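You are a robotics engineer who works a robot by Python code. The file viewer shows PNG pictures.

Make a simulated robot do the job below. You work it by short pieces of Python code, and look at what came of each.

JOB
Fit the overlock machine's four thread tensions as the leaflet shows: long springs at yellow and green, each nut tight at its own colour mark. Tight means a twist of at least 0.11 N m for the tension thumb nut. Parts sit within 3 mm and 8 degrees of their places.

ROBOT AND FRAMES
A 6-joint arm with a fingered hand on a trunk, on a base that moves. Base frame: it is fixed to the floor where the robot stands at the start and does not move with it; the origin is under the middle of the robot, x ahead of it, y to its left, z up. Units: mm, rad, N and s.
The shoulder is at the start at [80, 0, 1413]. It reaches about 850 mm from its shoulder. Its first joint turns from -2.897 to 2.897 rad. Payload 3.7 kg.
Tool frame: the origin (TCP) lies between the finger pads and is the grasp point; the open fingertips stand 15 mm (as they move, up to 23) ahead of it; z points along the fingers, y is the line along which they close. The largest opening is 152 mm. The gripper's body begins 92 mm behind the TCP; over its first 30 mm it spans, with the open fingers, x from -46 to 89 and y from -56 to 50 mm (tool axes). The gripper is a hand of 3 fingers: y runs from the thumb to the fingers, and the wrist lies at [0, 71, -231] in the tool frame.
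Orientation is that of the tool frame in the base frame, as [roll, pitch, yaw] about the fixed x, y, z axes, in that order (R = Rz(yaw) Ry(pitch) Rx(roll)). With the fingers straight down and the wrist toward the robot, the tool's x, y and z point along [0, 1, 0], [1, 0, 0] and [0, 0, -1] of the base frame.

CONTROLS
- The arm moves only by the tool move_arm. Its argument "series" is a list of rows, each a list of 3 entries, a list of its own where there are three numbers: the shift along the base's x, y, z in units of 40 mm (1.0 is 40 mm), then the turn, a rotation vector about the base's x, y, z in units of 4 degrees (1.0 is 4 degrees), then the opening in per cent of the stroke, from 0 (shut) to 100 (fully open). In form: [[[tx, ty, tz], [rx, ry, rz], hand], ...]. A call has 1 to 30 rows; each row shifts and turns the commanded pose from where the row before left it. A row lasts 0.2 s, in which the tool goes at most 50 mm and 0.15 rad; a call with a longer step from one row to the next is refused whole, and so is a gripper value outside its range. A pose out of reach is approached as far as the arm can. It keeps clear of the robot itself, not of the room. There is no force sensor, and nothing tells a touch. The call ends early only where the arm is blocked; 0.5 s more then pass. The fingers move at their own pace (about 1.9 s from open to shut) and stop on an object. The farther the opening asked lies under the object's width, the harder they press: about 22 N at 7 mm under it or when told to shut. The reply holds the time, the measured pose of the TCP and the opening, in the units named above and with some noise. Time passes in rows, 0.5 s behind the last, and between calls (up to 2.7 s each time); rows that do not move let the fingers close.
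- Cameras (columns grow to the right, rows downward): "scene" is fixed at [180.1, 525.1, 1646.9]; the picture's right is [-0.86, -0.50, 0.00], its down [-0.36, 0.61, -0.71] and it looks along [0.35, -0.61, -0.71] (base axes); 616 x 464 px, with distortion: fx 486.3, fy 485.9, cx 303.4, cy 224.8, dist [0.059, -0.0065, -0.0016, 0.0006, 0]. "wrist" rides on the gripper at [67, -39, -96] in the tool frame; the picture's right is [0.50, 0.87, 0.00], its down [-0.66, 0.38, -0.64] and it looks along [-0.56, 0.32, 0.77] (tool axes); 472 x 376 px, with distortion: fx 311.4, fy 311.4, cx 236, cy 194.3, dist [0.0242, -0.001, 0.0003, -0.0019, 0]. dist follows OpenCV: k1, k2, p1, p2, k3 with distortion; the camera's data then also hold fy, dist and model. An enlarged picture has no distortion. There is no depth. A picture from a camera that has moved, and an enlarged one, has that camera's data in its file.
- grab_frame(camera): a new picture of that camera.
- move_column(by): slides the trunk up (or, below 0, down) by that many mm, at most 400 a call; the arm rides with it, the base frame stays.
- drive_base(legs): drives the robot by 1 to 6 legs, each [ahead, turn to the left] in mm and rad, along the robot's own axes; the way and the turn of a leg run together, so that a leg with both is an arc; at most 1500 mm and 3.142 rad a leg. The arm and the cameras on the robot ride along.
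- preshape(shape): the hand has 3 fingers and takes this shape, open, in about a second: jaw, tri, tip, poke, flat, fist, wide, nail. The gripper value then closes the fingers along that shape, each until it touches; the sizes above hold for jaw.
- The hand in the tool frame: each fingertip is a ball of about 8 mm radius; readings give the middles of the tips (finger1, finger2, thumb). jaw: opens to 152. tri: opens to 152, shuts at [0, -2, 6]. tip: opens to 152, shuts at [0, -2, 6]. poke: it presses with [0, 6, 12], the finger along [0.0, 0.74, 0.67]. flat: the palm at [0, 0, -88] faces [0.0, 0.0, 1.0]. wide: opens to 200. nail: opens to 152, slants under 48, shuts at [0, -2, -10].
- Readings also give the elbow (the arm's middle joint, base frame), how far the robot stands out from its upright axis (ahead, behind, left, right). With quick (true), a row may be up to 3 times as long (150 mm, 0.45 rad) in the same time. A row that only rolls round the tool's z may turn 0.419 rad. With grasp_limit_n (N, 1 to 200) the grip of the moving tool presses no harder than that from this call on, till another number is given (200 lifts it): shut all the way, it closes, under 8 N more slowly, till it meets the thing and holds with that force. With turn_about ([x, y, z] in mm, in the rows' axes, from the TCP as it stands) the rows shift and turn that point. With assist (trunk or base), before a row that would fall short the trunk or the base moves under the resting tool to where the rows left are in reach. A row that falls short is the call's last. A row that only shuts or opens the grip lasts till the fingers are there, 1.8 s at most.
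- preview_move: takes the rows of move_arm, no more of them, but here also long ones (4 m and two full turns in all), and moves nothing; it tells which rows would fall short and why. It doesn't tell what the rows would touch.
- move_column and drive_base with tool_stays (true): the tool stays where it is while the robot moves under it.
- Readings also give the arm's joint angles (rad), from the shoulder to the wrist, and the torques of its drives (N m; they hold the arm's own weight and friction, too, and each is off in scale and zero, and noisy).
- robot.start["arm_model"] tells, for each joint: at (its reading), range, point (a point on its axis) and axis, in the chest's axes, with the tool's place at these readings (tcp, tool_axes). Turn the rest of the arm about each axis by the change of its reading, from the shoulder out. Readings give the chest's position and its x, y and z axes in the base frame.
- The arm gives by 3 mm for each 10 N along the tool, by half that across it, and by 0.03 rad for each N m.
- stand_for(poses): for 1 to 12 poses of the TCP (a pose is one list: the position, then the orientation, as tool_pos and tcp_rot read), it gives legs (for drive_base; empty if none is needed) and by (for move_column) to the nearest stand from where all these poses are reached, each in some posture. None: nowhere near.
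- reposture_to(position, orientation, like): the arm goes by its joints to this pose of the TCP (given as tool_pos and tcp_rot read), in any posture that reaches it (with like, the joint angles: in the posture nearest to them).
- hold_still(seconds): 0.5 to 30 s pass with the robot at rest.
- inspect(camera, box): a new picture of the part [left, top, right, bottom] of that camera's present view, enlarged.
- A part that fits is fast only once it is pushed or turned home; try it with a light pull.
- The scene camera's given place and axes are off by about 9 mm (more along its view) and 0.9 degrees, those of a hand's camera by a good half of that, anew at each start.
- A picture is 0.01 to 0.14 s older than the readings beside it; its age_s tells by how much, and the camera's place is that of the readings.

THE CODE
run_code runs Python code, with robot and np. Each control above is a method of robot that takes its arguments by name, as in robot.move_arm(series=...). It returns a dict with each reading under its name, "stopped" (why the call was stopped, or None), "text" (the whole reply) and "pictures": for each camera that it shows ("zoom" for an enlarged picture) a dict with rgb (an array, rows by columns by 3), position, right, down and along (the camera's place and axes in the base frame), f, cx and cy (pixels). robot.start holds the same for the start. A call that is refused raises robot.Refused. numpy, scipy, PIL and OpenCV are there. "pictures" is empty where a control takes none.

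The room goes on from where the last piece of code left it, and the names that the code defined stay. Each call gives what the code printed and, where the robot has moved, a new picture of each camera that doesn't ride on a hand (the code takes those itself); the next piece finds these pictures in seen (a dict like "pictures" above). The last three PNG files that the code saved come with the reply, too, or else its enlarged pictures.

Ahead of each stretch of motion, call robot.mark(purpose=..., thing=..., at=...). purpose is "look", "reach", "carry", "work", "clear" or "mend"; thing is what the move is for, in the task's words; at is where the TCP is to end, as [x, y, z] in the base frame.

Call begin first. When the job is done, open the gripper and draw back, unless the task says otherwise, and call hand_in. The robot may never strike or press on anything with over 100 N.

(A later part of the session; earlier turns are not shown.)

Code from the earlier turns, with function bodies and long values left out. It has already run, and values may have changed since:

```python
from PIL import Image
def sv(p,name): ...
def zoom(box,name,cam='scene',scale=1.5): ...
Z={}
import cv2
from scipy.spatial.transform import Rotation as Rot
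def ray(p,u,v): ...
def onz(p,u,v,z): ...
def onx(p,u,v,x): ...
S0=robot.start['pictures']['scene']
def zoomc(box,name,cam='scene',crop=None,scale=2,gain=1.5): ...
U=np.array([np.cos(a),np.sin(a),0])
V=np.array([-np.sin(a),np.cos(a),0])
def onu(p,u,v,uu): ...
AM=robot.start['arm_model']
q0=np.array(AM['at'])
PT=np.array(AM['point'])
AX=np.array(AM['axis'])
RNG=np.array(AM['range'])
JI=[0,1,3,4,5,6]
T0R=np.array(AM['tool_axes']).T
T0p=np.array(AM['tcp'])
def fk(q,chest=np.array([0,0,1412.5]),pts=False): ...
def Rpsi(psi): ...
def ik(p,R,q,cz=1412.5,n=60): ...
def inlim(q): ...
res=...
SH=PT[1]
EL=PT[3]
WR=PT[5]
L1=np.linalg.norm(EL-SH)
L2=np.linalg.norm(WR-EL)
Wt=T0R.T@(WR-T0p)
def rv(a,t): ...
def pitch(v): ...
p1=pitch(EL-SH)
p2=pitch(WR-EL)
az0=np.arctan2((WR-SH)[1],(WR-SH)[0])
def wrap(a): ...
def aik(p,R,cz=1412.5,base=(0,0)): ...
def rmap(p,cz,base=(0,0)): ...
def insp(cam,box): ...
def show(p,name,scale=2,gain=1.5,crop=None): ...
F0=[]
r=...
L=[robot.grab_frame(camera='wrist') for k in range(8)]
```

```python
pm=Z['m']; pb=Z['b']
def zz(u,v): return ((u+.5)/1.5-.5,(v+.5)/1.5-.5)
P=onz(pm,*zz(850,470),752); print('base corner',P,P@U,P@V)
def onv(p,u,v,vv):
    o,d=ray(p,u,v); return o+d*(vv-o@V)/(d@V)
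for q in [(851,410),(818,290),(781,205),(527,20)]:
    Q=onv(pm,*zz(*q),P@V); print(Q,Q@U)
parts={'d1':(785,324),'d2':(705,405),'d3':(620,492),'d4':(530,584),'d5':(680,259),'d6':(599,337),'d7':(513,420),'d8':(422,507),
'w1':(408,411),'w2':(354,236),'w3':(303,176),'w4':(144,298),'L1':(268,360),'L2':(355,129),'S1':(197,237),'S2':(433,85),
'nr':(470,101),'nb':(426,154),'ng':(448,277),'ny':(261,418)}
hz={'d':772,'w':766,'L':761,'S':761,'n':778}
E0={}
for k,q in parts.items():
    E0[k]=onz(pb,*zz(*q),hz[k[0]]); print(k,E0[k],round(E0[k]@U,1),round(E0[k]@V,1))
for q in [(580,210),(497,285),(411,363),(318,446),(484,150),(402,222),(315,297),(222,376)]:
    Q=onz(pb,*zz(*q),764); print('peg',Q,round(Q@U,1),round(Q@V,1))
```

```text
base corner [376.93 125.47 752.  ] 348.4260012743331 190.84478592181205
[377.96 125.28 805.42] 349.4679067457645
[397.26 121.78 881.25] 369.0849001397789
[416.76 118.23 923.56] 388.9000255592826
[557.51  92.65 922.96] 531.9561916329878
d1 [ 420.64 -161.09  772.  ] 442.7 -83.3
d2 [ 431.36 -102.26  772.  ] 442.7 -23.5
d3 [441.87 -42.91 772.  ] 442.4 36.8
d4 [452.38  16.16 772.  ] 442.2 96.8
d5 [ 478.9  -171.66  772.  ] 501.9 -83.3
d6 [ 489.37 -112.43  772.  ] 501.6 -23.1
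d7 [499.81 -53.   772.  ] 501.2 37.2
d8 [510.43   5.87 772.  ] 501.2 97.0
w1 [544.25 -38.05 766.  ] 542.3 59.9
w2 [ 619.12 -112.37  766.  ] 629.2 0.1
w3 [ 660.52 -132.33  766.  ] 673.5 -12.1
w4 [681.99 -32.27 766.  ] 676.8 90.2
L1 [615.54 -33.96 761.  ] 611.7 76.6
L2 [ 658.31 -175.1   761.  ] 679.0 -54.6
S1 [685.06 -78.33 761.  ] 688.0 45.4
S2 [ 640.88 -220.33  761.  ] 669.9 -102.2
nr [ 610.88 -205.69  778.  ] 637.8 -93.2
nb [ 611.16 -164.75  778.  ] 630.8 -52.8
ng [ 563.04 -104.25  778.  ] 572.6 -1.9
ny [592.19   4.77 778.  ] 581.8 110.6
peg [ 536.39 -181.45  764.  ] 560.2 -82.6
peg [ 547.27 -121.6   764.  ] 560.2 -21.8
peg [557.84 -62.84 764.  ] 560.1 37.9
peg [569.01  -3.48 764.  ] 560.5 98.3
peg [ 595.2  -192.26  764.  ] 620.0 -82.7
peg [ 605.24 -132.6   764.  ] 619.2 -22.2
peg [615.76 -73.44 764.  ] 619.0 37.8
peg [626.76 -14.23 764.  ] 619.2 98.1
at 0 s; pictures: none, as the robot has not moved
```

```python
ST={'r':robot.start}
LOG=[]
def cur():
    r=ST['r']; return np.array(r['tool_pos'],float),Rot.from_euler('xyz',r['tcp_rot']).as_matrix()
def curpsi():
    return np.degrees(ST['r']['tcp_rot'][2])
def upd(r):
    ST['r']=r; LOG.append(r)
    print('t',r['time_s'],'pos',r['tool_pos'],'rot',r['tcp_rot'],'w',r['gripper_width'],'cz',r['chest position'][2],'stop',r['stopped'])
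    return r
def mkrows(pts,R0,R1,h0,h1,vmax=42,wmax=7.5,nmin=2,rotspan=(0,1),hspan=(0,1),blend=40):
    # rounded polyline, eased speed
    pts=[np.array(p,float) for p in pts]; path=[pts[0]]
    for i in range(1,len(pts)-1):
        a,b,c=pts[i-1],pts[i],pts[i+1]; la,lc=np.linalg.norm(b-a),np.linalg.norm(c-b)
        if la<1e-6 or lc<1e-6: continue
        r=min(blend,la*0.5,lc*0.5); s=b+(a-b)/la*r; e=b+(c-b)/lc*r
        for t in np.linspace(0,1,12): path.append((1-t)**2*s+2*t*(1-t)*b+t*t*e)
    path.append(pts[-1]); path=np.array(path)
    s=np.r_[0,np.cumsum(np.linalg.norm(np.diff(path,axis=0),axis=1))]; Ltot=s[-1]
    w=Rot.from_matrix(R1@R0.T).as_rotvec(); ang=np.degrees(np.linalg.norm(w))
    for n in range(nmin,200):
        k=np.arange(n)+1.; m=min(3,max(1,n//3+1))
        sp=np.minimum(1,np.minimum(k,n+1-k)/m); f=np.r_[0,np.cumsum(sp)/sp.sum()]
        fr=np.clip((f-rotspan[0])/(rotspan[1]-rotspan[0]),0,1)
        if np.diff(f).max()*Ltot<=vmax and np.diff(fr).max()*ang<=wmax: break
    P=np.array([np.interp(f*Ltot,s,path[:,j]) for j in range(3)]).T
    fh=np.clip((f-hspan[0])/(hspan[1]-hspan[0]+1e-9),0,1)
    return [[list((P[i+1]-P[i])/40),list(np.degrees(w)*(fr[i+1]-fr[i])/4),float(h0+(h1-h0)*fh[i+1])] for i in range(n)]
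HAND={'h':100.}
def plan(pts,psi=None,h=None,**k):
    p,R=cur(); R1=R if psi is None else Rpsi(psi); h=HAND['h'] if h is None else h
    return mkrows([p]+list(pts),R,R1,HAND['h'],h,**k)
def run(rows,**k):
    for i in range(0,len(rows),30):
        r=upd(robot.move_arm(series=rows[i:i+30],**k)); HAND['h']=rows[i:i+30][-1][2]
        if r['stopped']: print(r['text']); break
    return r
tgt=[421,-161,845]
rows=plan([[421,-200,900],tgt],psi=-20,h=36,hspan=(0,0.7))
print(len(rows)); pv=robot.preview_move(series=rows); print(pv['text'])
```

```text
17
would fall short: row 2, 3, 4, 5, 6, 7, 8, 9, 10, 12 (row 2: joint 5 at its end (1 is at the shoulder); short by 11.0 mm and 0.087 rad; another posture of the arm reaches the last pose; with assist the robot looks for a place from which the rows are in reach)
fingertips at the last pose, as now bent (base frame): [[475.0, -225.0, 839.0], [338.0, -175.0, 839.0], [450.0, -82.0, 839.0]]
at 0 s; pictures: scene
```

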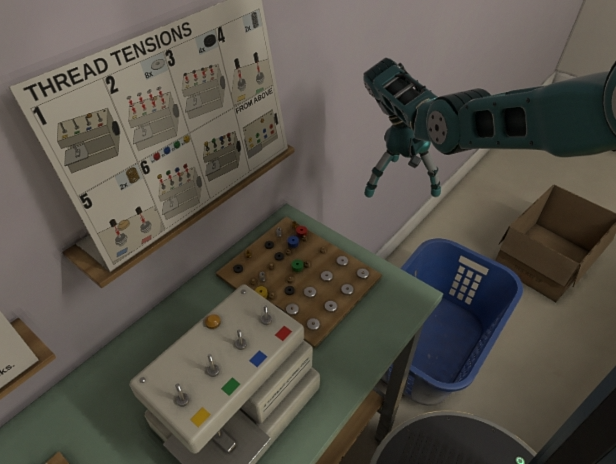

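```python
def check(rows,cz=None,p=None,R=None,verbose=False):
    if p is None: p,R=cur()
    cz=ST['r']['chest position'][2] if cz is None else cz
    out=[]; ch=ST['r']['chest position']
    for t,w,h in rows:
        p=p+np.array(t)*40; R=Rot.from_rotvec(np.radians(np.array(w)*4)).as_matrix()@R
        so=aik(p,R,cz,ch[:2])
        out.append(inlim(so[0]) if so else -9)
        if verbose and so: print(p,so[0])
    return np.array(out)
for pts,rs in [([[425,-300,860],tgt],(0.1,1)),([[440,-300,860],tgt],(0.15,1)),([[440,-320,850],tgt],(0.2,1)),([[435,-310,850],tgt],(0.25,1))]:
    rows=plan(pts,psi=-20,h=36,hspan=(0,0.7),rotspan=rs); print(len(rows),check(rows))
```

```text
19 [ 0.    0.01  0.04  0.08 -9.   -9.   -9.   -9.    0.04 -0.01 -0.05 -0.05 -0.04 -0.02  0.02  0.08  0.14  0.19  0.21]
20 [ 0.    0.02  0.06  0.11 -9.   -9.   -9.   -9.   -9.   -9.    0.03 -0.02 -0.03 -0.03 -0.    0.03  0.08  0.14  0.19  0.21]
21 [ 0.01  0.05  0.13 -9.   -9.   -9.   -9.   -9.   -9.   -9.   -9.    0.1   0.02 -0.01 -0.01  0.01  0.04  0.09  0.15  0.19  0.21]
22 [ 0.01  0.03  0.08  0.14 -9.   -9.   -9.   -9.   -9.   -9.   -9.    0.14  0.03 -0.01 -0.03 -0.02 -0.    0.04  0.08  0.14  0.19  0.21]
at 0 s; pictures: none, as the robot has not moved
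```

```python
best=[]
tgt=[421,-161,835]
for x in (405,420,435,450):
  for y in (-290,-260,-230,-200):
    for z in (830,845,860):
      for r0 in (0,0.15,0.3):
        rows=plan([[x,y,z],tgt],psi=-20,h=36,hspan=(0,0.7),rotspan=(r0,1)); c=check(rows)
        best.append((round(c[2:].min(),3),len(rows),x,y,z,r0))
best.sort(reverse=True); print(best[:12]); print([b for b in best if b[0]>0.01 and b[1]<=18][:8])
```

```text
[(np.float64(0.005), 23, 420, -260, 830, 0.3), (np.float64(-0.005), 23, 435, -260, 845, 0.3), (np.float64(-0.008), 23, 435, -230, 830, 0.3), (np.float64(-0.009), 23, 450, -230, 845, 0.3), (np.float64(-0.014), 20, 435, -230, 830, 0.15), (np.float64(-0.014), 20, 405, -260, 830, 0.15), (np.float64(-0.015), 20, 450, -230, 845, 0.15), (np.float64(-0.017), 17, 450, -230, 845, 0), (np.float64(-0.018), 17, 435, -230, 830, 0), (np.float64(-0.019), 17, 405, -290, 845, 0), (np.float64(-0.021), 17, 420, -260, 845, 0), (np.float64(-0.021), 17, 405, -260, 830, 0)]
[]
at 0 s; pictures: none, as the robot has not moved
```

```python
def jrows(p1,psi,h1,n,hspan=(0,0.7)):
    qa=np.array(ST['r']['joint angles']); ch=np.array(ST['r']['chest position'])
    qb=aik(np.array(p1,float),Rpsi(psi),ch[2],ch[:2])[0]
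    k=np.arange(n)+1.; sp=np.minimum(1,np.minimum(k,n+1-k)/3); f=np.r_[0,np.cumsum(sp)/sp.sum()]
    Ps=[fk(qa+(qb-qa)*t,ch) for t in f]; Ps[0]=cur(); rows=[]
    for i in range(n):
        fh=np.clip((f[i+1]-hspan[0])/(hspan[1]-hspan[0]),0,1)
        rows.append([list((Ps[i+1][0]-Ps[i][0])/40),list(np.degrees(Rot.from_matrix(Ps[i+1][1]@Ps[i][1].T).as_rotvec())/4),float(HAND['h']+(h1-HAND['h'])*fh)])
    return rows,Ps
rows,Ps=jrows([421,-161,845],-20,36,18)
for (p,R),r in zip(Ps[1:],rows): print(p,R[:,2],round(np.linalg.norm(r[0])*40),round(np.linalg.norm(r[1])*4,1))
print(robot.preview_move(series=rows)['text'])
```

```text
[ 423.72 -344.1   919.44] [ 0.02 -0.02 -1.  ] 5 2.5
[ 430.55 -342.06  912.2 ] [ 0.06 -0.05 -1.  ] 10 4.8
[ 439.54 -338.52  902.51] [ 0.11 -0.09 -0.99] 14 7.3
[ 446.93 -334.29  894.  ] [ 0.15 -0.13 -0.98] 12 7.3
[ 452.65 -329.26  886.48] [ 0.18 -0.17 -0.97] 11 7.3
[ 456.67 -323.28  879.75] [ 0.2  -0.21 -0.96] 10 7.3
[ 459.05 -316.2   873.65] [ 0.2  -0.24 -0.95] 10 7.3
[ 459.85 -307.87  868.05] [ 0.2  -0.26 -0.94] 10 7.3
[ 459.19 -298.14  862.88] [ 0.2  -0.27 -0.94] 11 7.4
[ 457.22 -286.89  858.1 ] [ 0.18 -0.28 -0.94] 12 7.4
[ 454.12 -274.02  853.75] [ 0.16 -0.27 -0.95] 14 7.4
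[ 450.05 -259.43  849.92] [ 0.14 -0.25 -0.96] 16 7.4
[ 445.2  -243.1   846.75] [ 0.11 -0.23 -0.97] 17 7.4
[ 439.73 -225.01  844.44] [ 0.08 -0.19 -0.98] 19 7.5
[ 433.79 -205.22  843.2 ] [ 0.05 -0.14 -0.99] 21 7.5
[ 427.5  -183.84  843.3 ] [ 0.03 -0.07 -1.  ] 22 7.5
[ 423.16 -168.78  844.25] [ 0.01 -0.03 -1.  ] 16 5.0
[ 420.95 -161.03  845.01] [ 0. -0. -1.] 8 2.5
every row is in reach
fingertips at the last pose, as now bent (base frame): [[475.0, -225.0, 839.0], [338.0, -175.0, 839.0], [450.0, -82.0, 839.0]]
at 0 s; pictures: scene
```

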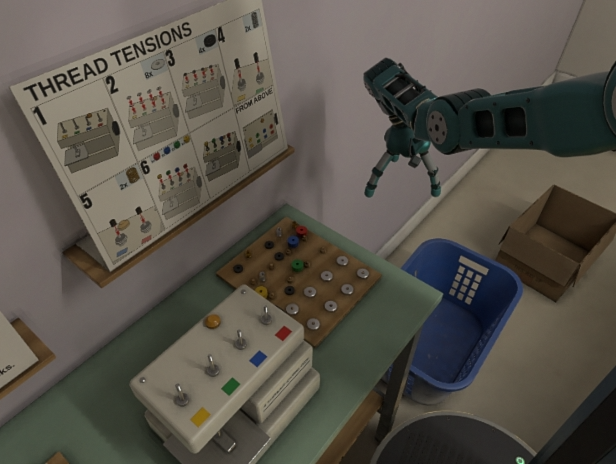

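```python
robot.mark(purpose='reach',thing='tension disc',at=[421,-161,772])
r=run(rows); print(r['text']); print(r['pictures'].keys())
def wr(name=None,scale=2):
    p=robot.grab_frame(camera='wrist')['pictures']['wrist']; tag(p)
    if name: show(p,name,scale,1.3)
    return p
def tag(p):
    p['tp'],p['tR']=cur(); p['tips']=np.array(ST['r']['fingertips']); p['w']=ST['r']['gripper_width']; return p
def insp(cam,box):
    r=robot.inspect(camera=cam,box=[int(round(x)) for x in box]); return tag(r['pictures']['zoom'])
W1=wr('z0.png'); print({k:v for k,v in W1.items() if k!='rgb'})
```

```text
t 4.0 pos [420.9, -160.4, 844.9] rot [3.141, -0.002, -0.347] w 55.2 cz 1412.5 stop None
time_s: 4.0
tool_pos: [420.9, -160.4, 844.9]
tcp_rot: [3.141, -0.002, -0.347]
gripper_width: 55.2
shape: jaw
fingertips: [[29.6, 18.2, 6.2], [-30.6, 17.7, 6.4], [-0.5, -35.6, 6.2]]
joint angles: [0.62, 0.272, 0.0, 1.367, 0.688, -1.798, 1.403]
joint torques: [1.06, 10.35, 1.62, 5.47, 0.7, -0.21, 0.0]
elbow: [182.5, -72.1, 1091.3]
joints allow a turn about the tool's z of: [1.571, -0.349]
trunk travel left (down, up): [-773.0, 67.0]
robot x, y, heading: [1.9, 0.4, -0.001]
stands out: [529.0, 268.0, 304.0, 304.0]
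chest position: [-0.0, -1.7, 1412.5]
chest axes: [[1.0, 0.0, -0.0001], [0.0, 1.0, 0.0001], [0.0001, -0.0001, 1.0]]
dict_keys([])
{'position': array([ 496.5, -147.3,  941.3]), 'right': array([ 0.18, -0.98,  0.  ]), 'down': array([-0.75, -0.13,  0.64]), 'along': array([-0.63, -0.11, -0.77]), 'f': 311.4, 'cx': 236.0, 'cy': 194.3, 'fy': 311.4, 'dist': array([ 0.02, -0.  ,  0.  , -0.  ,  0.  ]), 'model': 'radial', 'age_s': 0.101, 'tp': array([ 420.9, -160.4,  844.9]), 'tR': array([[ 0.94, -0.34,  0.  ],
       [-0.34, -0.94, -0.  ],
       [ 0.  ,  0.  , -1.  ]]), 'tips': array([[ 29.6,  18.2,   6.2],
       [-30.6,  17.7,   6.4],
       [ -0.5, -35.6,   6.2]]), 'w': 55.2}
at 4 s; pictures: scene, z0.png
```

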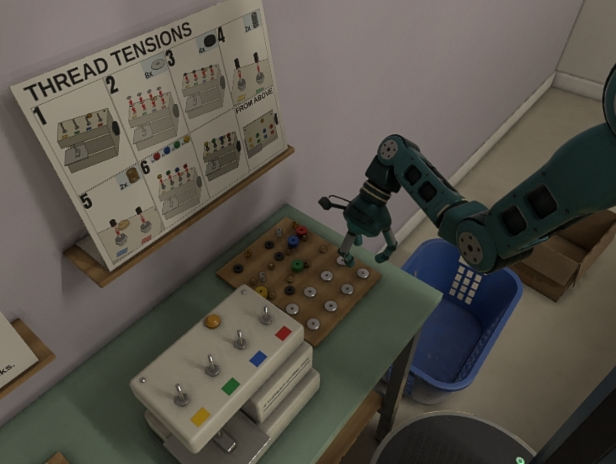

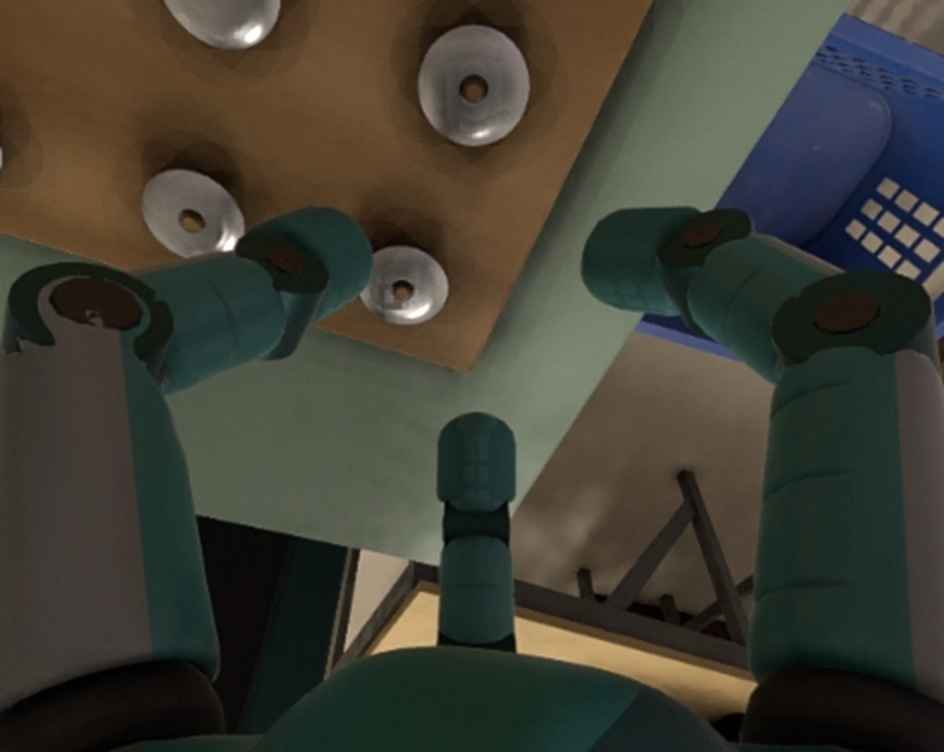

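```python
def tri(rays):
    A=np.zeros((3,3)); b=np.zeros(3)
    for o,d in rays:
        M=np.eye(3)-np.outer(d,d); A+=M; b+=M@o
    X=np.linalg.solve(A,b); return X,[np.linalg.norm(np.cross(X-o,d)) for o,d in rays]
for k,q in [('d1',(403,285)),('d5',(473,85)),('d2',(193,214))]:
    print(k,tri([ray(W1,q[0]/2,q[1]/2),ray(pb,*zz(*parts[k]))]))
for z in (750,772,790): print(z,[onz(W1,q[0]/2,q[1]/2,z) for q in [(403,285),(473,85),(193,214)]])
A1=insp('wrist',[160,110,240,174]); show(A1,'z0.png')
A2=insp('wrist',[196,10,276,74]); show(A2,'z1.png')
A3=insp('scene',[310,190,430,300]); show(A3,'z2.png')
```

```text
d1 (array([ 412.1 , -142.82,  798.34]), [np.float64(2.4548745248125488), np.float64(2.454874524812569)])
d5 (array([ 465.55, -151.17,  802.07]), [np.float64(4.445135375784057), np.float64(4.445135375783969)])
d2 (array([422.  , -89.19, 794.31]), [np.float64(4.033734495625843), np.float64(4.0337344956258665)])
750 [array([ 380.77, -143.54,  750.  ]), array([ 448.97, -156.37,  750.  ]), array([394.88, -74.36, 750.  ])]
772 [array([ 394.08, -143.97,  772.  ]), array([ 454.43, -155.32,  772.  ]), array([406.56, -82.75, 772.  ])]
790 [array([ 404.97, -144.32,  790.  ]), array([ 458.91, -154.47,  790.  ]), array([416.13, -89.62, 790.  ])]
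at 4 s; pictures: z0.png, z1.png, z2.png
```

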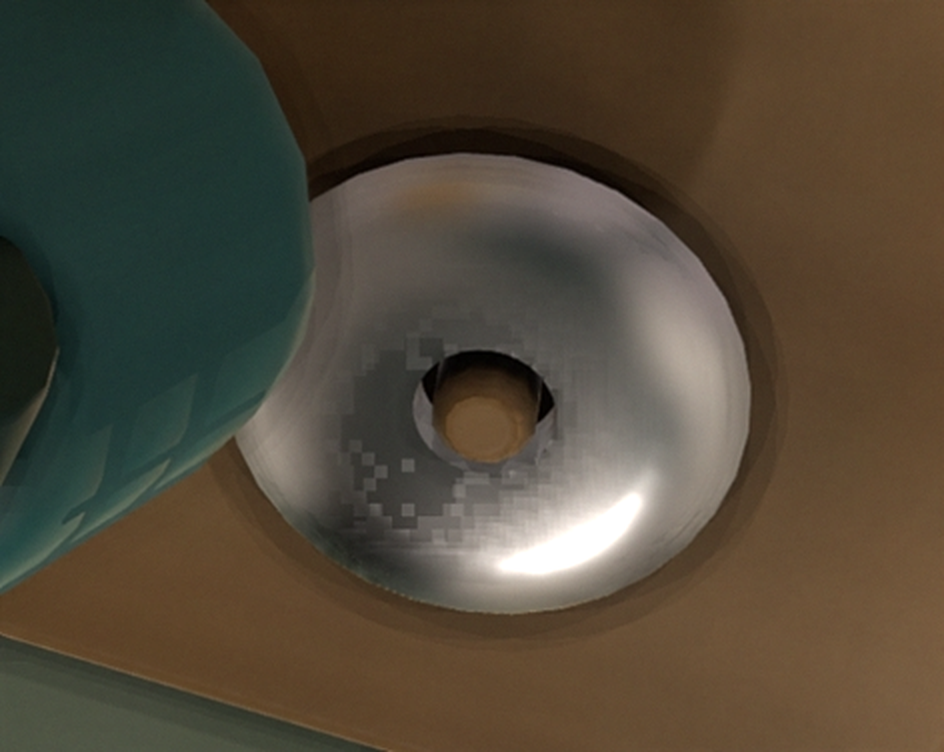

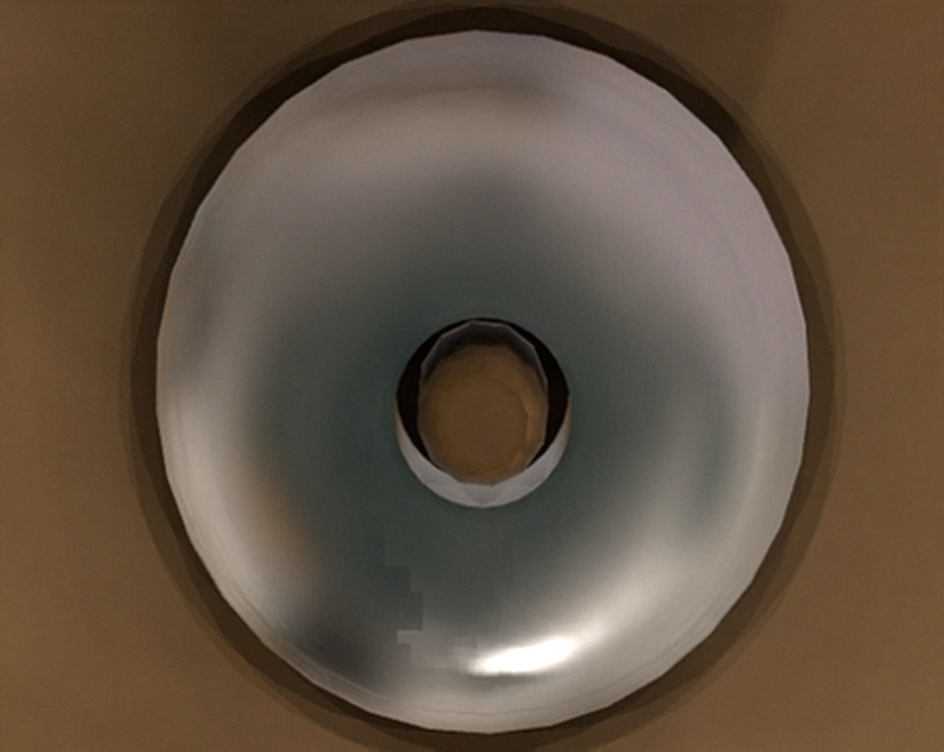

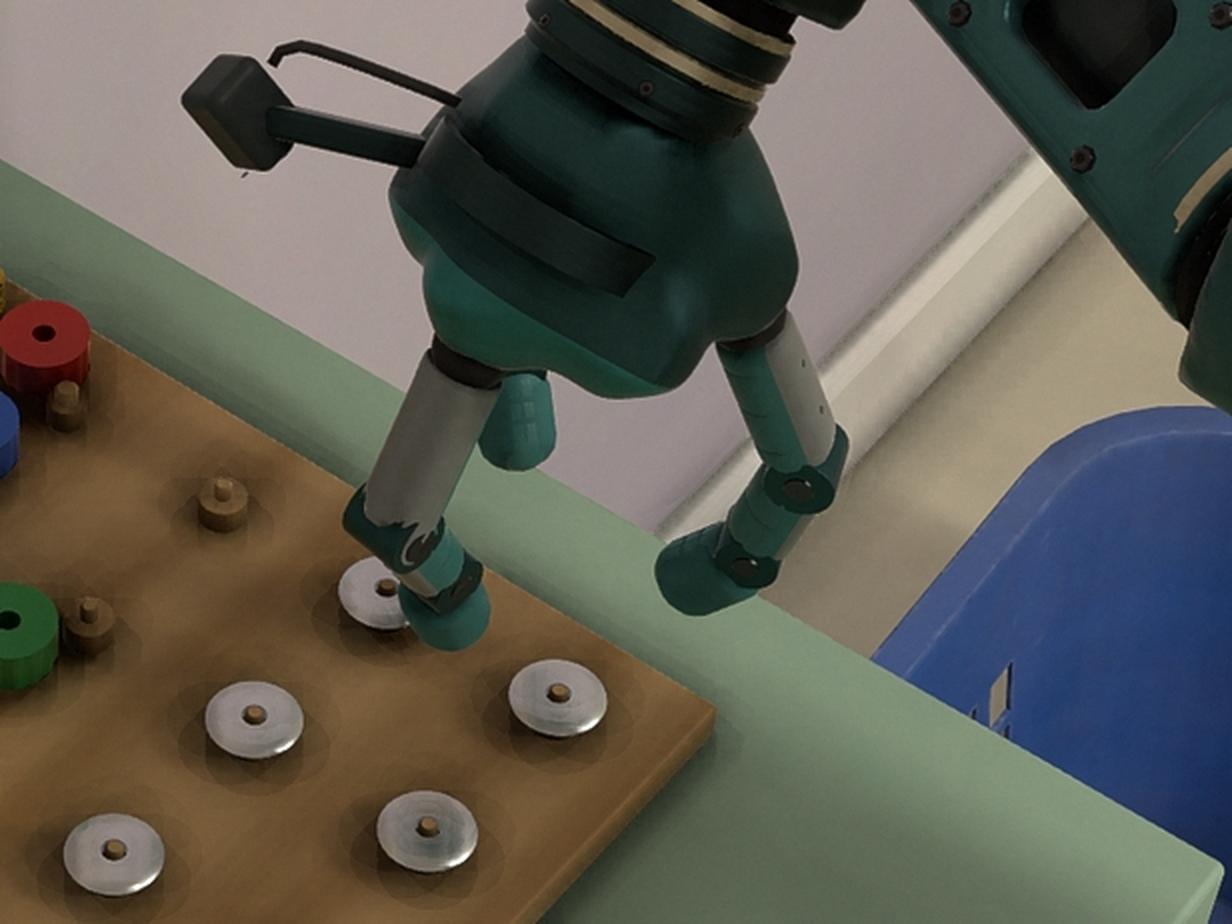

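```python
from scipy.optimize import least_squares
from scipy import ndimage as ndi
CAL={'wrist':np.zeros(6),'scene':np.zeros(6)}
def camname(p): return 'scene' if abs(p['position'][2]-1646.9)<1 else 'wrist'
def pose(p,cal=None):
    c=(CAL if cal is None else cal)[camname(p)]
    R=np.array([p['right'],p['down'],p['along']],float).T
    u,_,vt=np.linalg.svd(R); R=u@vt
    return np.array(p['position'],float)+R@c[:3], R@Rot.from_rotvec(c[3:]/1000).as_matrix()
def proj(p,X,cal=None):
    o,R=pose(p,cal); Y=(np.atleast_2d(X)-o)@R; x=Y[:,:2]/Y[:,2:]
    if p.get('dist') is not None:
        k1,k2,p1_,p2_,k3=p['dist']; r2=(x**2).sum(1); a,b=x[:,0],x[:,1]; g=1+k1*r2+k2*r2**2
        x=np.c_[a*g+2*p1_*a*b+p2_*(r2+2*a*a),b*g+p1_*(r2+2*b*b)+2*p2_*a*b]
    return x*[p['f'],p.get('fy',p['f'])]+[p['cx'],p['cy']]
def rays(p,uv,cal=None):
    uv=np.atleast_2d(np.array(uv,float)); fy=p.get('fy',p['f'])
    if p.get('dist') is not None:
        K=np.array([[p['f'],0,p['cx']],[0,fy,p['cy']],[0,0,1.]]); x=cv2.undistortPoints(uv[:,None,:],K,np.array(p['dist'],float))[:,0]
    else: x=(uv-[p['cx'],p['cy']])/[p['f'],fy]
    o,R=pose(p,cal); d=np.c_[x,np.ones(len(x))]@R.T
    return o,d/np.linalg.norm(d,axis=1)[:,None]
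def ray(p,u,v,cal=None):
    o,d=rays(p,[[u,v]],cal); return o,d[0]
def back(p,uv,z,cal=None):
    o,d=rays(p,uv,cal); return o+d*((z-o[2])/d[:,2])[:,None]
def circ(C,r,n=90,th=None):
    th=np.arange(n)*2*np.pi/n if th is None else th
    return np.array(C)+r*np.c_[np.cos(th),np.sin(th),0*th]
def edges(p,C,r,w=1.5,feat=None,th=None,n=120,sig=1.0,sign=0):
    # strongest edge along the radius within +-w mm
    a=p['rgb'].astype(float); a=np.sqrt(a+4)*16 if feat is None else feat(a)
    if a.ndim==2: a=a[...,None]
    a=ndi.gaussian_filter(a,(sig,sig,0))
    th=np.arange(n)*2*np.pi/n if th is None else th
    A=proj(p,circ(C,r-w,th=th)); B=proj(p,circ(C,r+w,th=th)); out=[];st=[]
    H,Wd=a.shape[:2]
    for pa,pb_ in zip(A,B):
        if min(pa.min(),pb_.min())<2 or max(pa[0],pb_[0])>Wd-3 or max(pa[1],pb_[1])>H-3: continue
        Ln=np.linalg.norm(pb_-pa); m=max(9,int(Ln*3)); t=np.linspace(0,1,m); q=pa+(pb_-pa)*t[:,None]
        v=np.stack([ndi.map_coordinates(a[...,c],[q[:,1],q[:,0]],order=1) for c in range(a.shape[2])],1)
        g=np.gradient(v,axis=0)*(m-1)/Ln
        g=np.linalg.norm(g,axis=1) if sign==0 else sign*g.sum(1)
        g=ndi.gaussian_filter1d(g,1.5); i=np.argmax(g)
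        if i<=0 or i>=m-1: continue
        den=g[i-1]-2*g[i]+g[i+1]; o=0.5*(g[i-1]-g[i+1])/den if den<0 else 0
        out.append(pa+(pb_-pa)*(i+o)/(m-1)); st.append(g[i])
    return np.array(out),np.array(st)
def fit2(P,c0,r=None,r0=None,tol=0.15):
    # robust circle in the plane
    rng=np.random.default_rng(0); best=(-1,None); P=P[:,:2]
    for k in range(400):
        a,b,c=P[rng.choice(len(P),3,replace=False)]
        M=2*np.array([b-a,c-a])
        if abs(np.linalg.det(M))<1e-6: continue
        cc=np.linalg.solve(M,[b@b-a@a,c@c-a@a]); rr=np.linalg.norm(a-cc)
        if r0 is not None and abs(rr-r0)>max(0.12*r0,0.5): continue
        s=np.sum(np.exp(-((np.linalg.norm(P-cc,axis=1)-rr)/tol)**2))
        if s>best[0]: best=(s,np.r_[cc,rr])
    x=best[1]
    for k in range(3):
        m=np.abs(np.linalg.norm(P-x[:2],axis=1)-x[2])<1.5*tol
        x=least_squares(lambda x:np.linalg.norm(P[m]-x[:2],axis=1)-x[2],x).x
    return x,m
def nofinger(p,uv):
    a=p['rgb'].astype(float); f=(a[...,1]>1.35*a[...,0]+3)&(a[...,2]>1.15*a[...,0]+2)&(a[...,2]<1.25*a[...,1])
    f=ndi.binary_dilation(ndi.binary_opening(f,iterations=2),iterations=4)
    return ~f[np.clip(uv[:,1].round().astype(int),0,f.shape[0]-1),np.clip(uv[:,0].round().astype(int),0,f.shape[1]-1)]
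def fitc(p,C,r,ws=(2.5,0.8),tol=0.15,nf=False,**k):
    C=np.array(C,float); r0=r
    for w in ws:
        uv,st=edges(p,C,r,w,**k); m=st>0.2*np.median(st); uv=uv[m]
        if nf: uv=uv[nofinger(p,uv)]
        x,m=fit2(back(p,uv,C[2]),C,r0=r0,tol=tol); C=np.r_[x[:2],C[2]]; r=x[2]
    return C,r,uv[m]
def overlay(p,name,circles=(),pts=(),scale=2,gain=1.4,crop=None):
    a=np.clip(p['rgb'].astype(float)*gain,0,255).astype(np.uint8)
    a=cv2.resize(a,None,fx=scale,fy=scale,interpolation=cv2.INTER_CUBIC)
    cols=[(255,0,0),(0,255,0),(0,120,255),(255,255,0),(255,0,255),(0,255,255)]
    for i,(C,r) in enumerate(circles):
        for q in proj(p,circ(C,r,60)): cv2.circle(a,tuple(int(round(x)) for x in (q+.5)*scale-.5),1,cols[i%6],-1)
    for P in pts:
        for q in np.atleast_2d(P): cv2.circle(a,tuple(int(round(x)) for x in (q+.5)*scale-.5),1,(255,255,255),-1)
    if name: Image.fromarray(a).save(name)
    return a
def look(cam,X,half=None,ref=None):
    # 6x picture centred on X
    ref=ref if ref is not None else (S0 if cam=='scene' else wr())
    u,v=proj(ref,X)[0]; H,Wd=ref['rgb'].shape[:2]; hw=(Wd/12 if half is None else half); hh=hw*H/Wd
    u=np.clip(u,hw,Wd-hw); v=np.clip(v,hh,H-hh)
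    return insp(cam,[u-hw,v-hh,u+hw,v+hh])
OBS=[]  # (name, picture, edge points)
chroma=lambda a:(a[...,2]+2)/(a[...,0]+2)*200
A4=look('wrist',[406,-83,772],ref=W1)
for k,p,C in [('d1',A1,[394,-144,772]),('d5',A2,[454.4,-155.3,772]),('d2',A4,[406.5,-82.7,772])]:
    C,r,uv=fitc(p,C,14,nf=True); print(k,C,r,len(uv)); OBS.append((k,p,uv)); overlay(p,f'z{len(OBS)-1}.png',[(C,r)],[uv])
SD={}
for k in ['d1','d2','d3','d4','d5','d6','d7','d8']:
    p=look('scene',E0[k]); C,r,uv=fitc(p,E0[k],14,ws=(3,1.5),tol=0.3); print(k,C,r,len(uv)); SD[k]=(k,p,uv)
```

```text
d1 [ 393.35 -143.94  772.  ] 13.976408038810492 99
d5 [ 453.64 -155.63  772.  ] 13.928269130608305 114
d2 [405.3 -82.8 772. ] 13.9615810053298 92
d1 [ 420.87 -160.9   772.  ] 13.484091917281585 120
d2 [ 431.36 -101.73  772.  ] 13.464922997268545 120
d3 [441.85 -42.6  772.  ] 13.446966449963481 120
d4 [452.35  16.56 772.  ] 13.430264534316782 120
d5 [ 478.89 -171.37  772.  ] 13.497658592503955 75
d6 [ 489.45 -112.1   772.  ] 13.466734841278067 120
d7 [499.87 -52.91 772.  ] 13.434031849063379 120
d8 [510.43   6.22 772.  ] 13.44130205724111 120
at 4 s; pictures: z0.png, z1.png, z2.png
```

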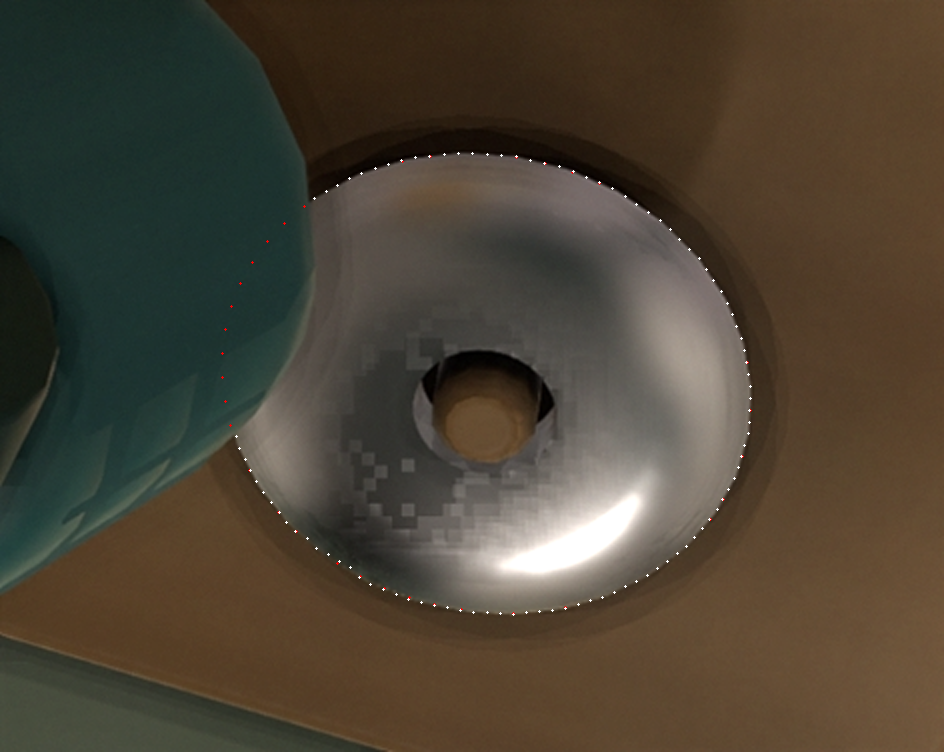

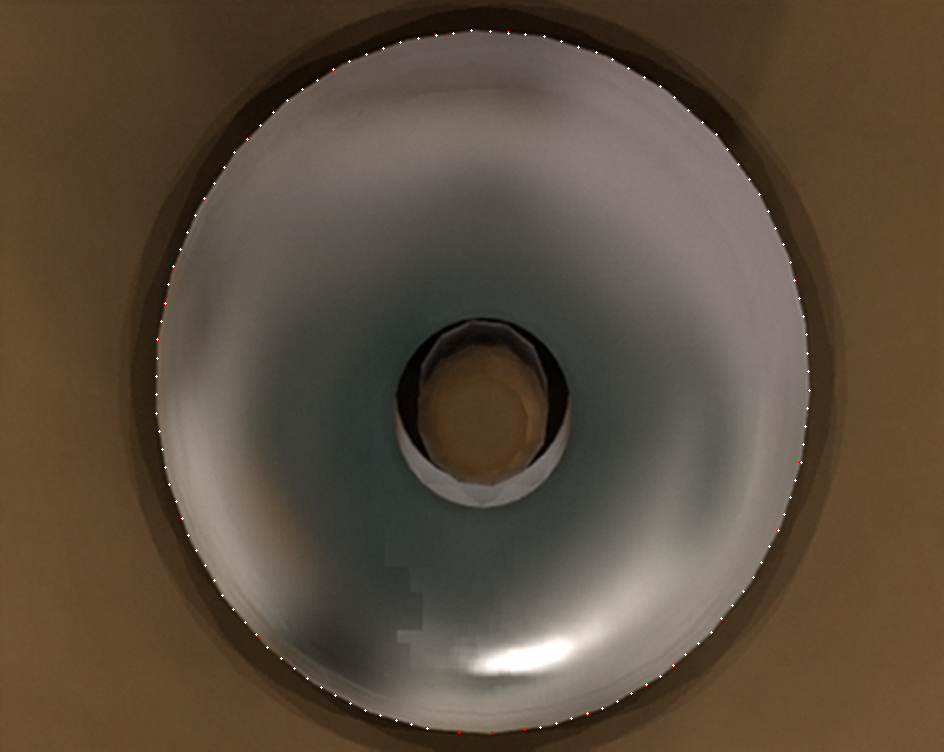

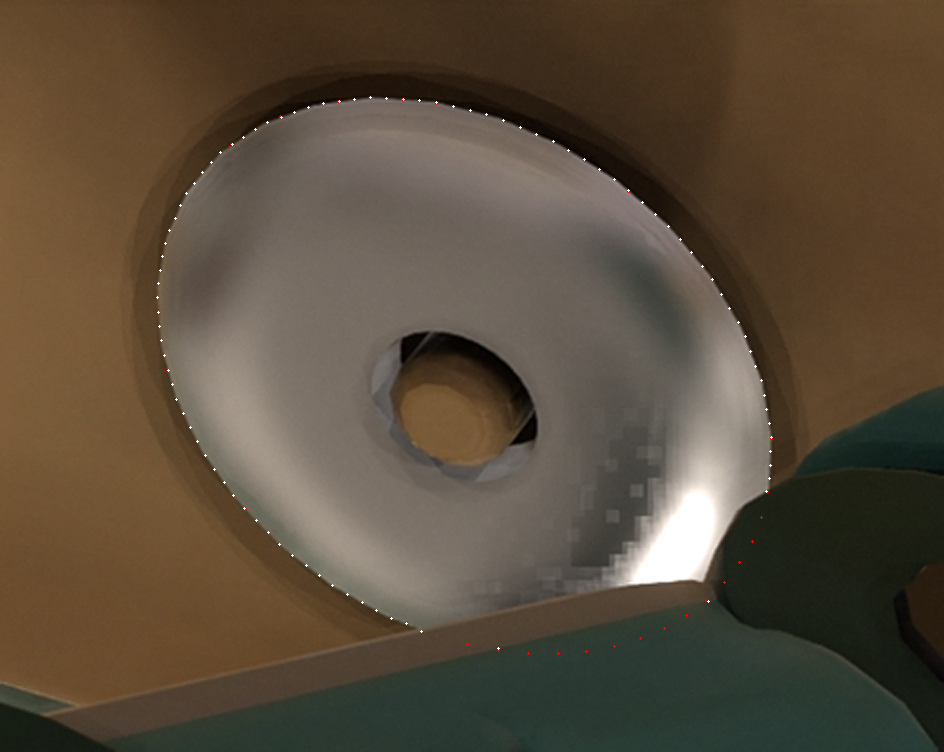

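```python
def tipsW(p): return p['tp']+p['tips']@p['tR'].T
def ballover(p,name,rad=8,scale=2,extra=()):
    a=overlay(p,None,scale=scale,gain=1.8,circles=extra); o,R=pose(p)
    for T in tipsW(p):
        d=(T-o)/np.linalg.norm(T-o); e1=np.cross(d,[0,0,1.]); e1/=np.linalg.norm(e1); e2=np.cross(d,e1)
        th=np.arange(48)*np.pi/24
        for q in np.r_[proj(p,T+rad*(np.outer(np.cos(th),e1)+np.outer(np.sin(th),e2))),proj(p,T)]:
            cv2.circle(a,tuple(int(round(x)) for x in (q+.5)*scale-.5),2,(255,255,0),-1)
    Image.fromarray(a).save(name)
B1=insp('wrist',[110,80,380,280]); ballover(B1,'z0.png',scale=2.5)
B2=insp('scene',[320,200,422,278]); ballover(B2,'z1.png')
```

```text
at 4 s; pictures: z0.png, z1.png
```

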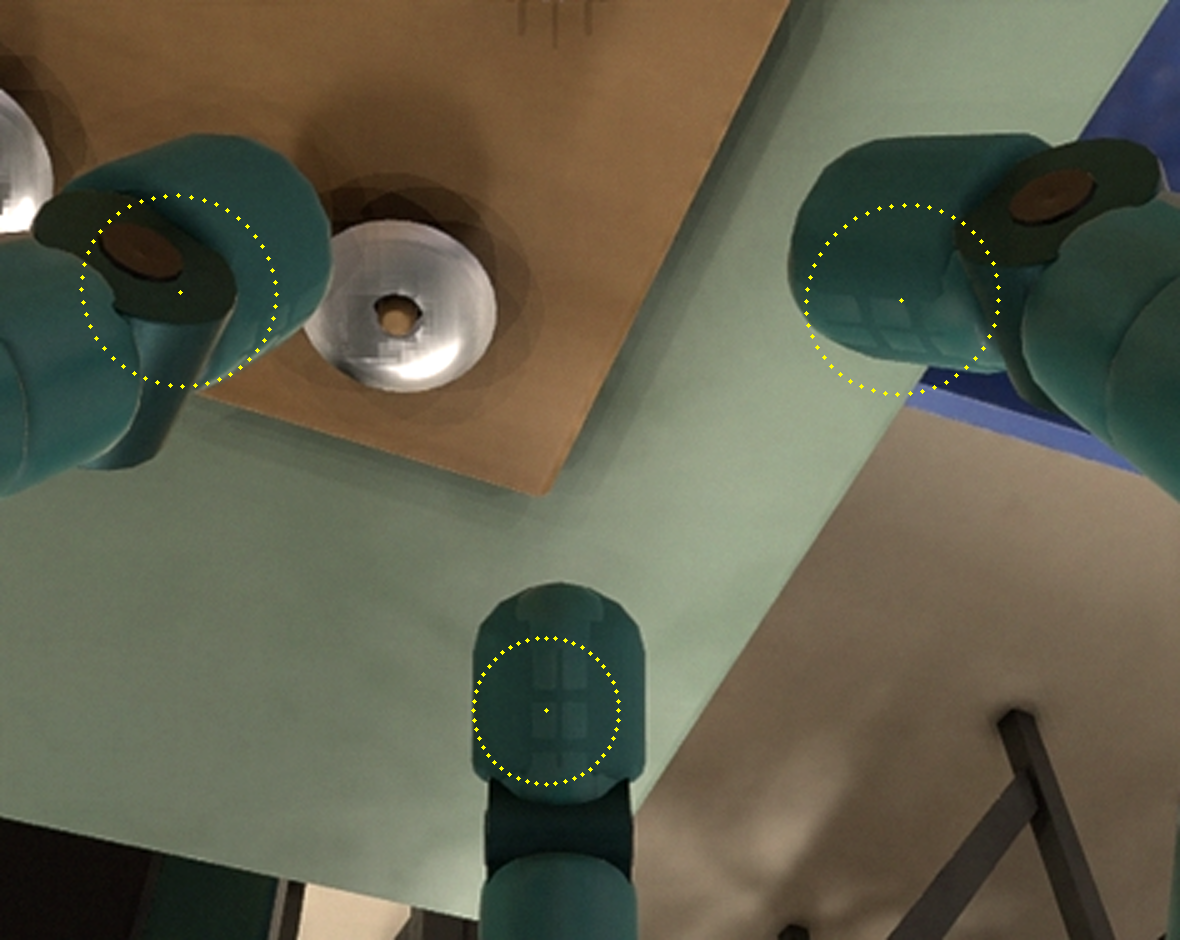

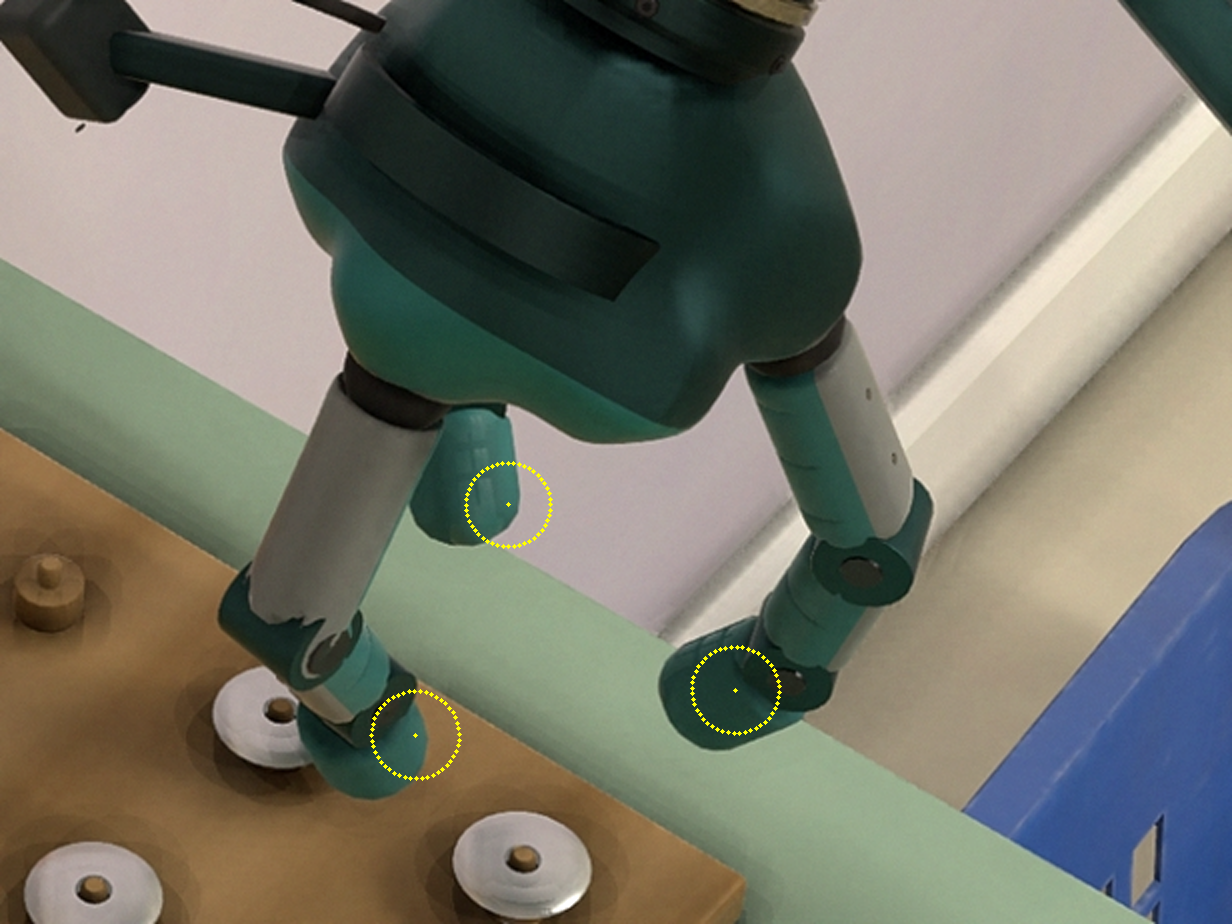

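```python
for p in F0:
    p['tp']=np.array(robot.start['tool_pos']); p['tR']=Rot.from_euler('xyz',robot.start['tcp_rot']).as_matrix(); p['tips']=np.array(robot.start['fingertips']); p['w']=151.8
def fmask(p):
    a=ndi.gaussian_filter(p['rgb'].astype(float),(0.7,0.7,0))
    return (a[...,1]>1.45*a[...,0])&(a[...,2]>1.25*a[...,0])&(a[...,2]<1.3*a[...,1])
def support(p,c,rad,angs):
    m=ndi.binary_opening(fmask(p),iterations=1); yy,xx=np.nonzero(m); k=np.hypot(xx-c[0],yy-c[1])<rad; P=np.c_[xx[k],yy[k]].astype(float); out=[]
    for a in np.radians(angs):
        d=np.array([np.cos(a),np.sin(a)]); s=P@d; q=P[s>s.max()-0.5].mean(0); q=q+d*(s.max()+0.5-q@d); out.append((q,d))
    return out
B3=insp('wrist',[110,90,200,162]); B4=insp('wrist',[280,90,370,162]); B5=insp('wrist',[195,195,285,267])
TS=[]
def addts(p,f,c,rad,angs,key): TS.append((p,f,support(p,c,rad,angs),key))
def drawts(items,name):
    ims=[]
    for p,f,S,key in items:
        a=np.clip(p['rgb']*1.8,0,255).astype(np.uint8).copy()
        for q,d in S:
            t=np.array([-d[1],d[0]])*10; cv2.line(a,tuple(int(x) for x in q-t),tuple(int(x) for x in q+t),(255,255,0),1)
        ims.append(cv2.resize(a,(472,376)))
    while len(ims)%3: ims.append(ims[0]*0)
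    Image.fromarray(np.vstack([np.hstack(ims[i:i+3]) for i in range(0,len(ims),3)])).save(name)
addts(F0[0],2,(120,150),130,range(-100,11,15),0)
addts(F0[1],0,(375,160),130,range(170,281,15),0)
addts(F0[2],1,(238,140),105,range(-180,1,15),0)
addts(B3,2,(280,190),150,range(-90,46,15),1)
addts(B4,0,(170,190),150,range(120,271,15),1)
addts(B5,1,(225,170),130,range(-180,1,15),1)
addts(B2,2,(183,370),40,range(15,151,15),1)
addts(B2,1,(358,345),40,range(75,226,15),1)
addts(B2,0,(233,245),36,range(0,151,15),1)
drawts(TS,'z0.png')
```

```text
at 4 s; pictures: z0.png
```

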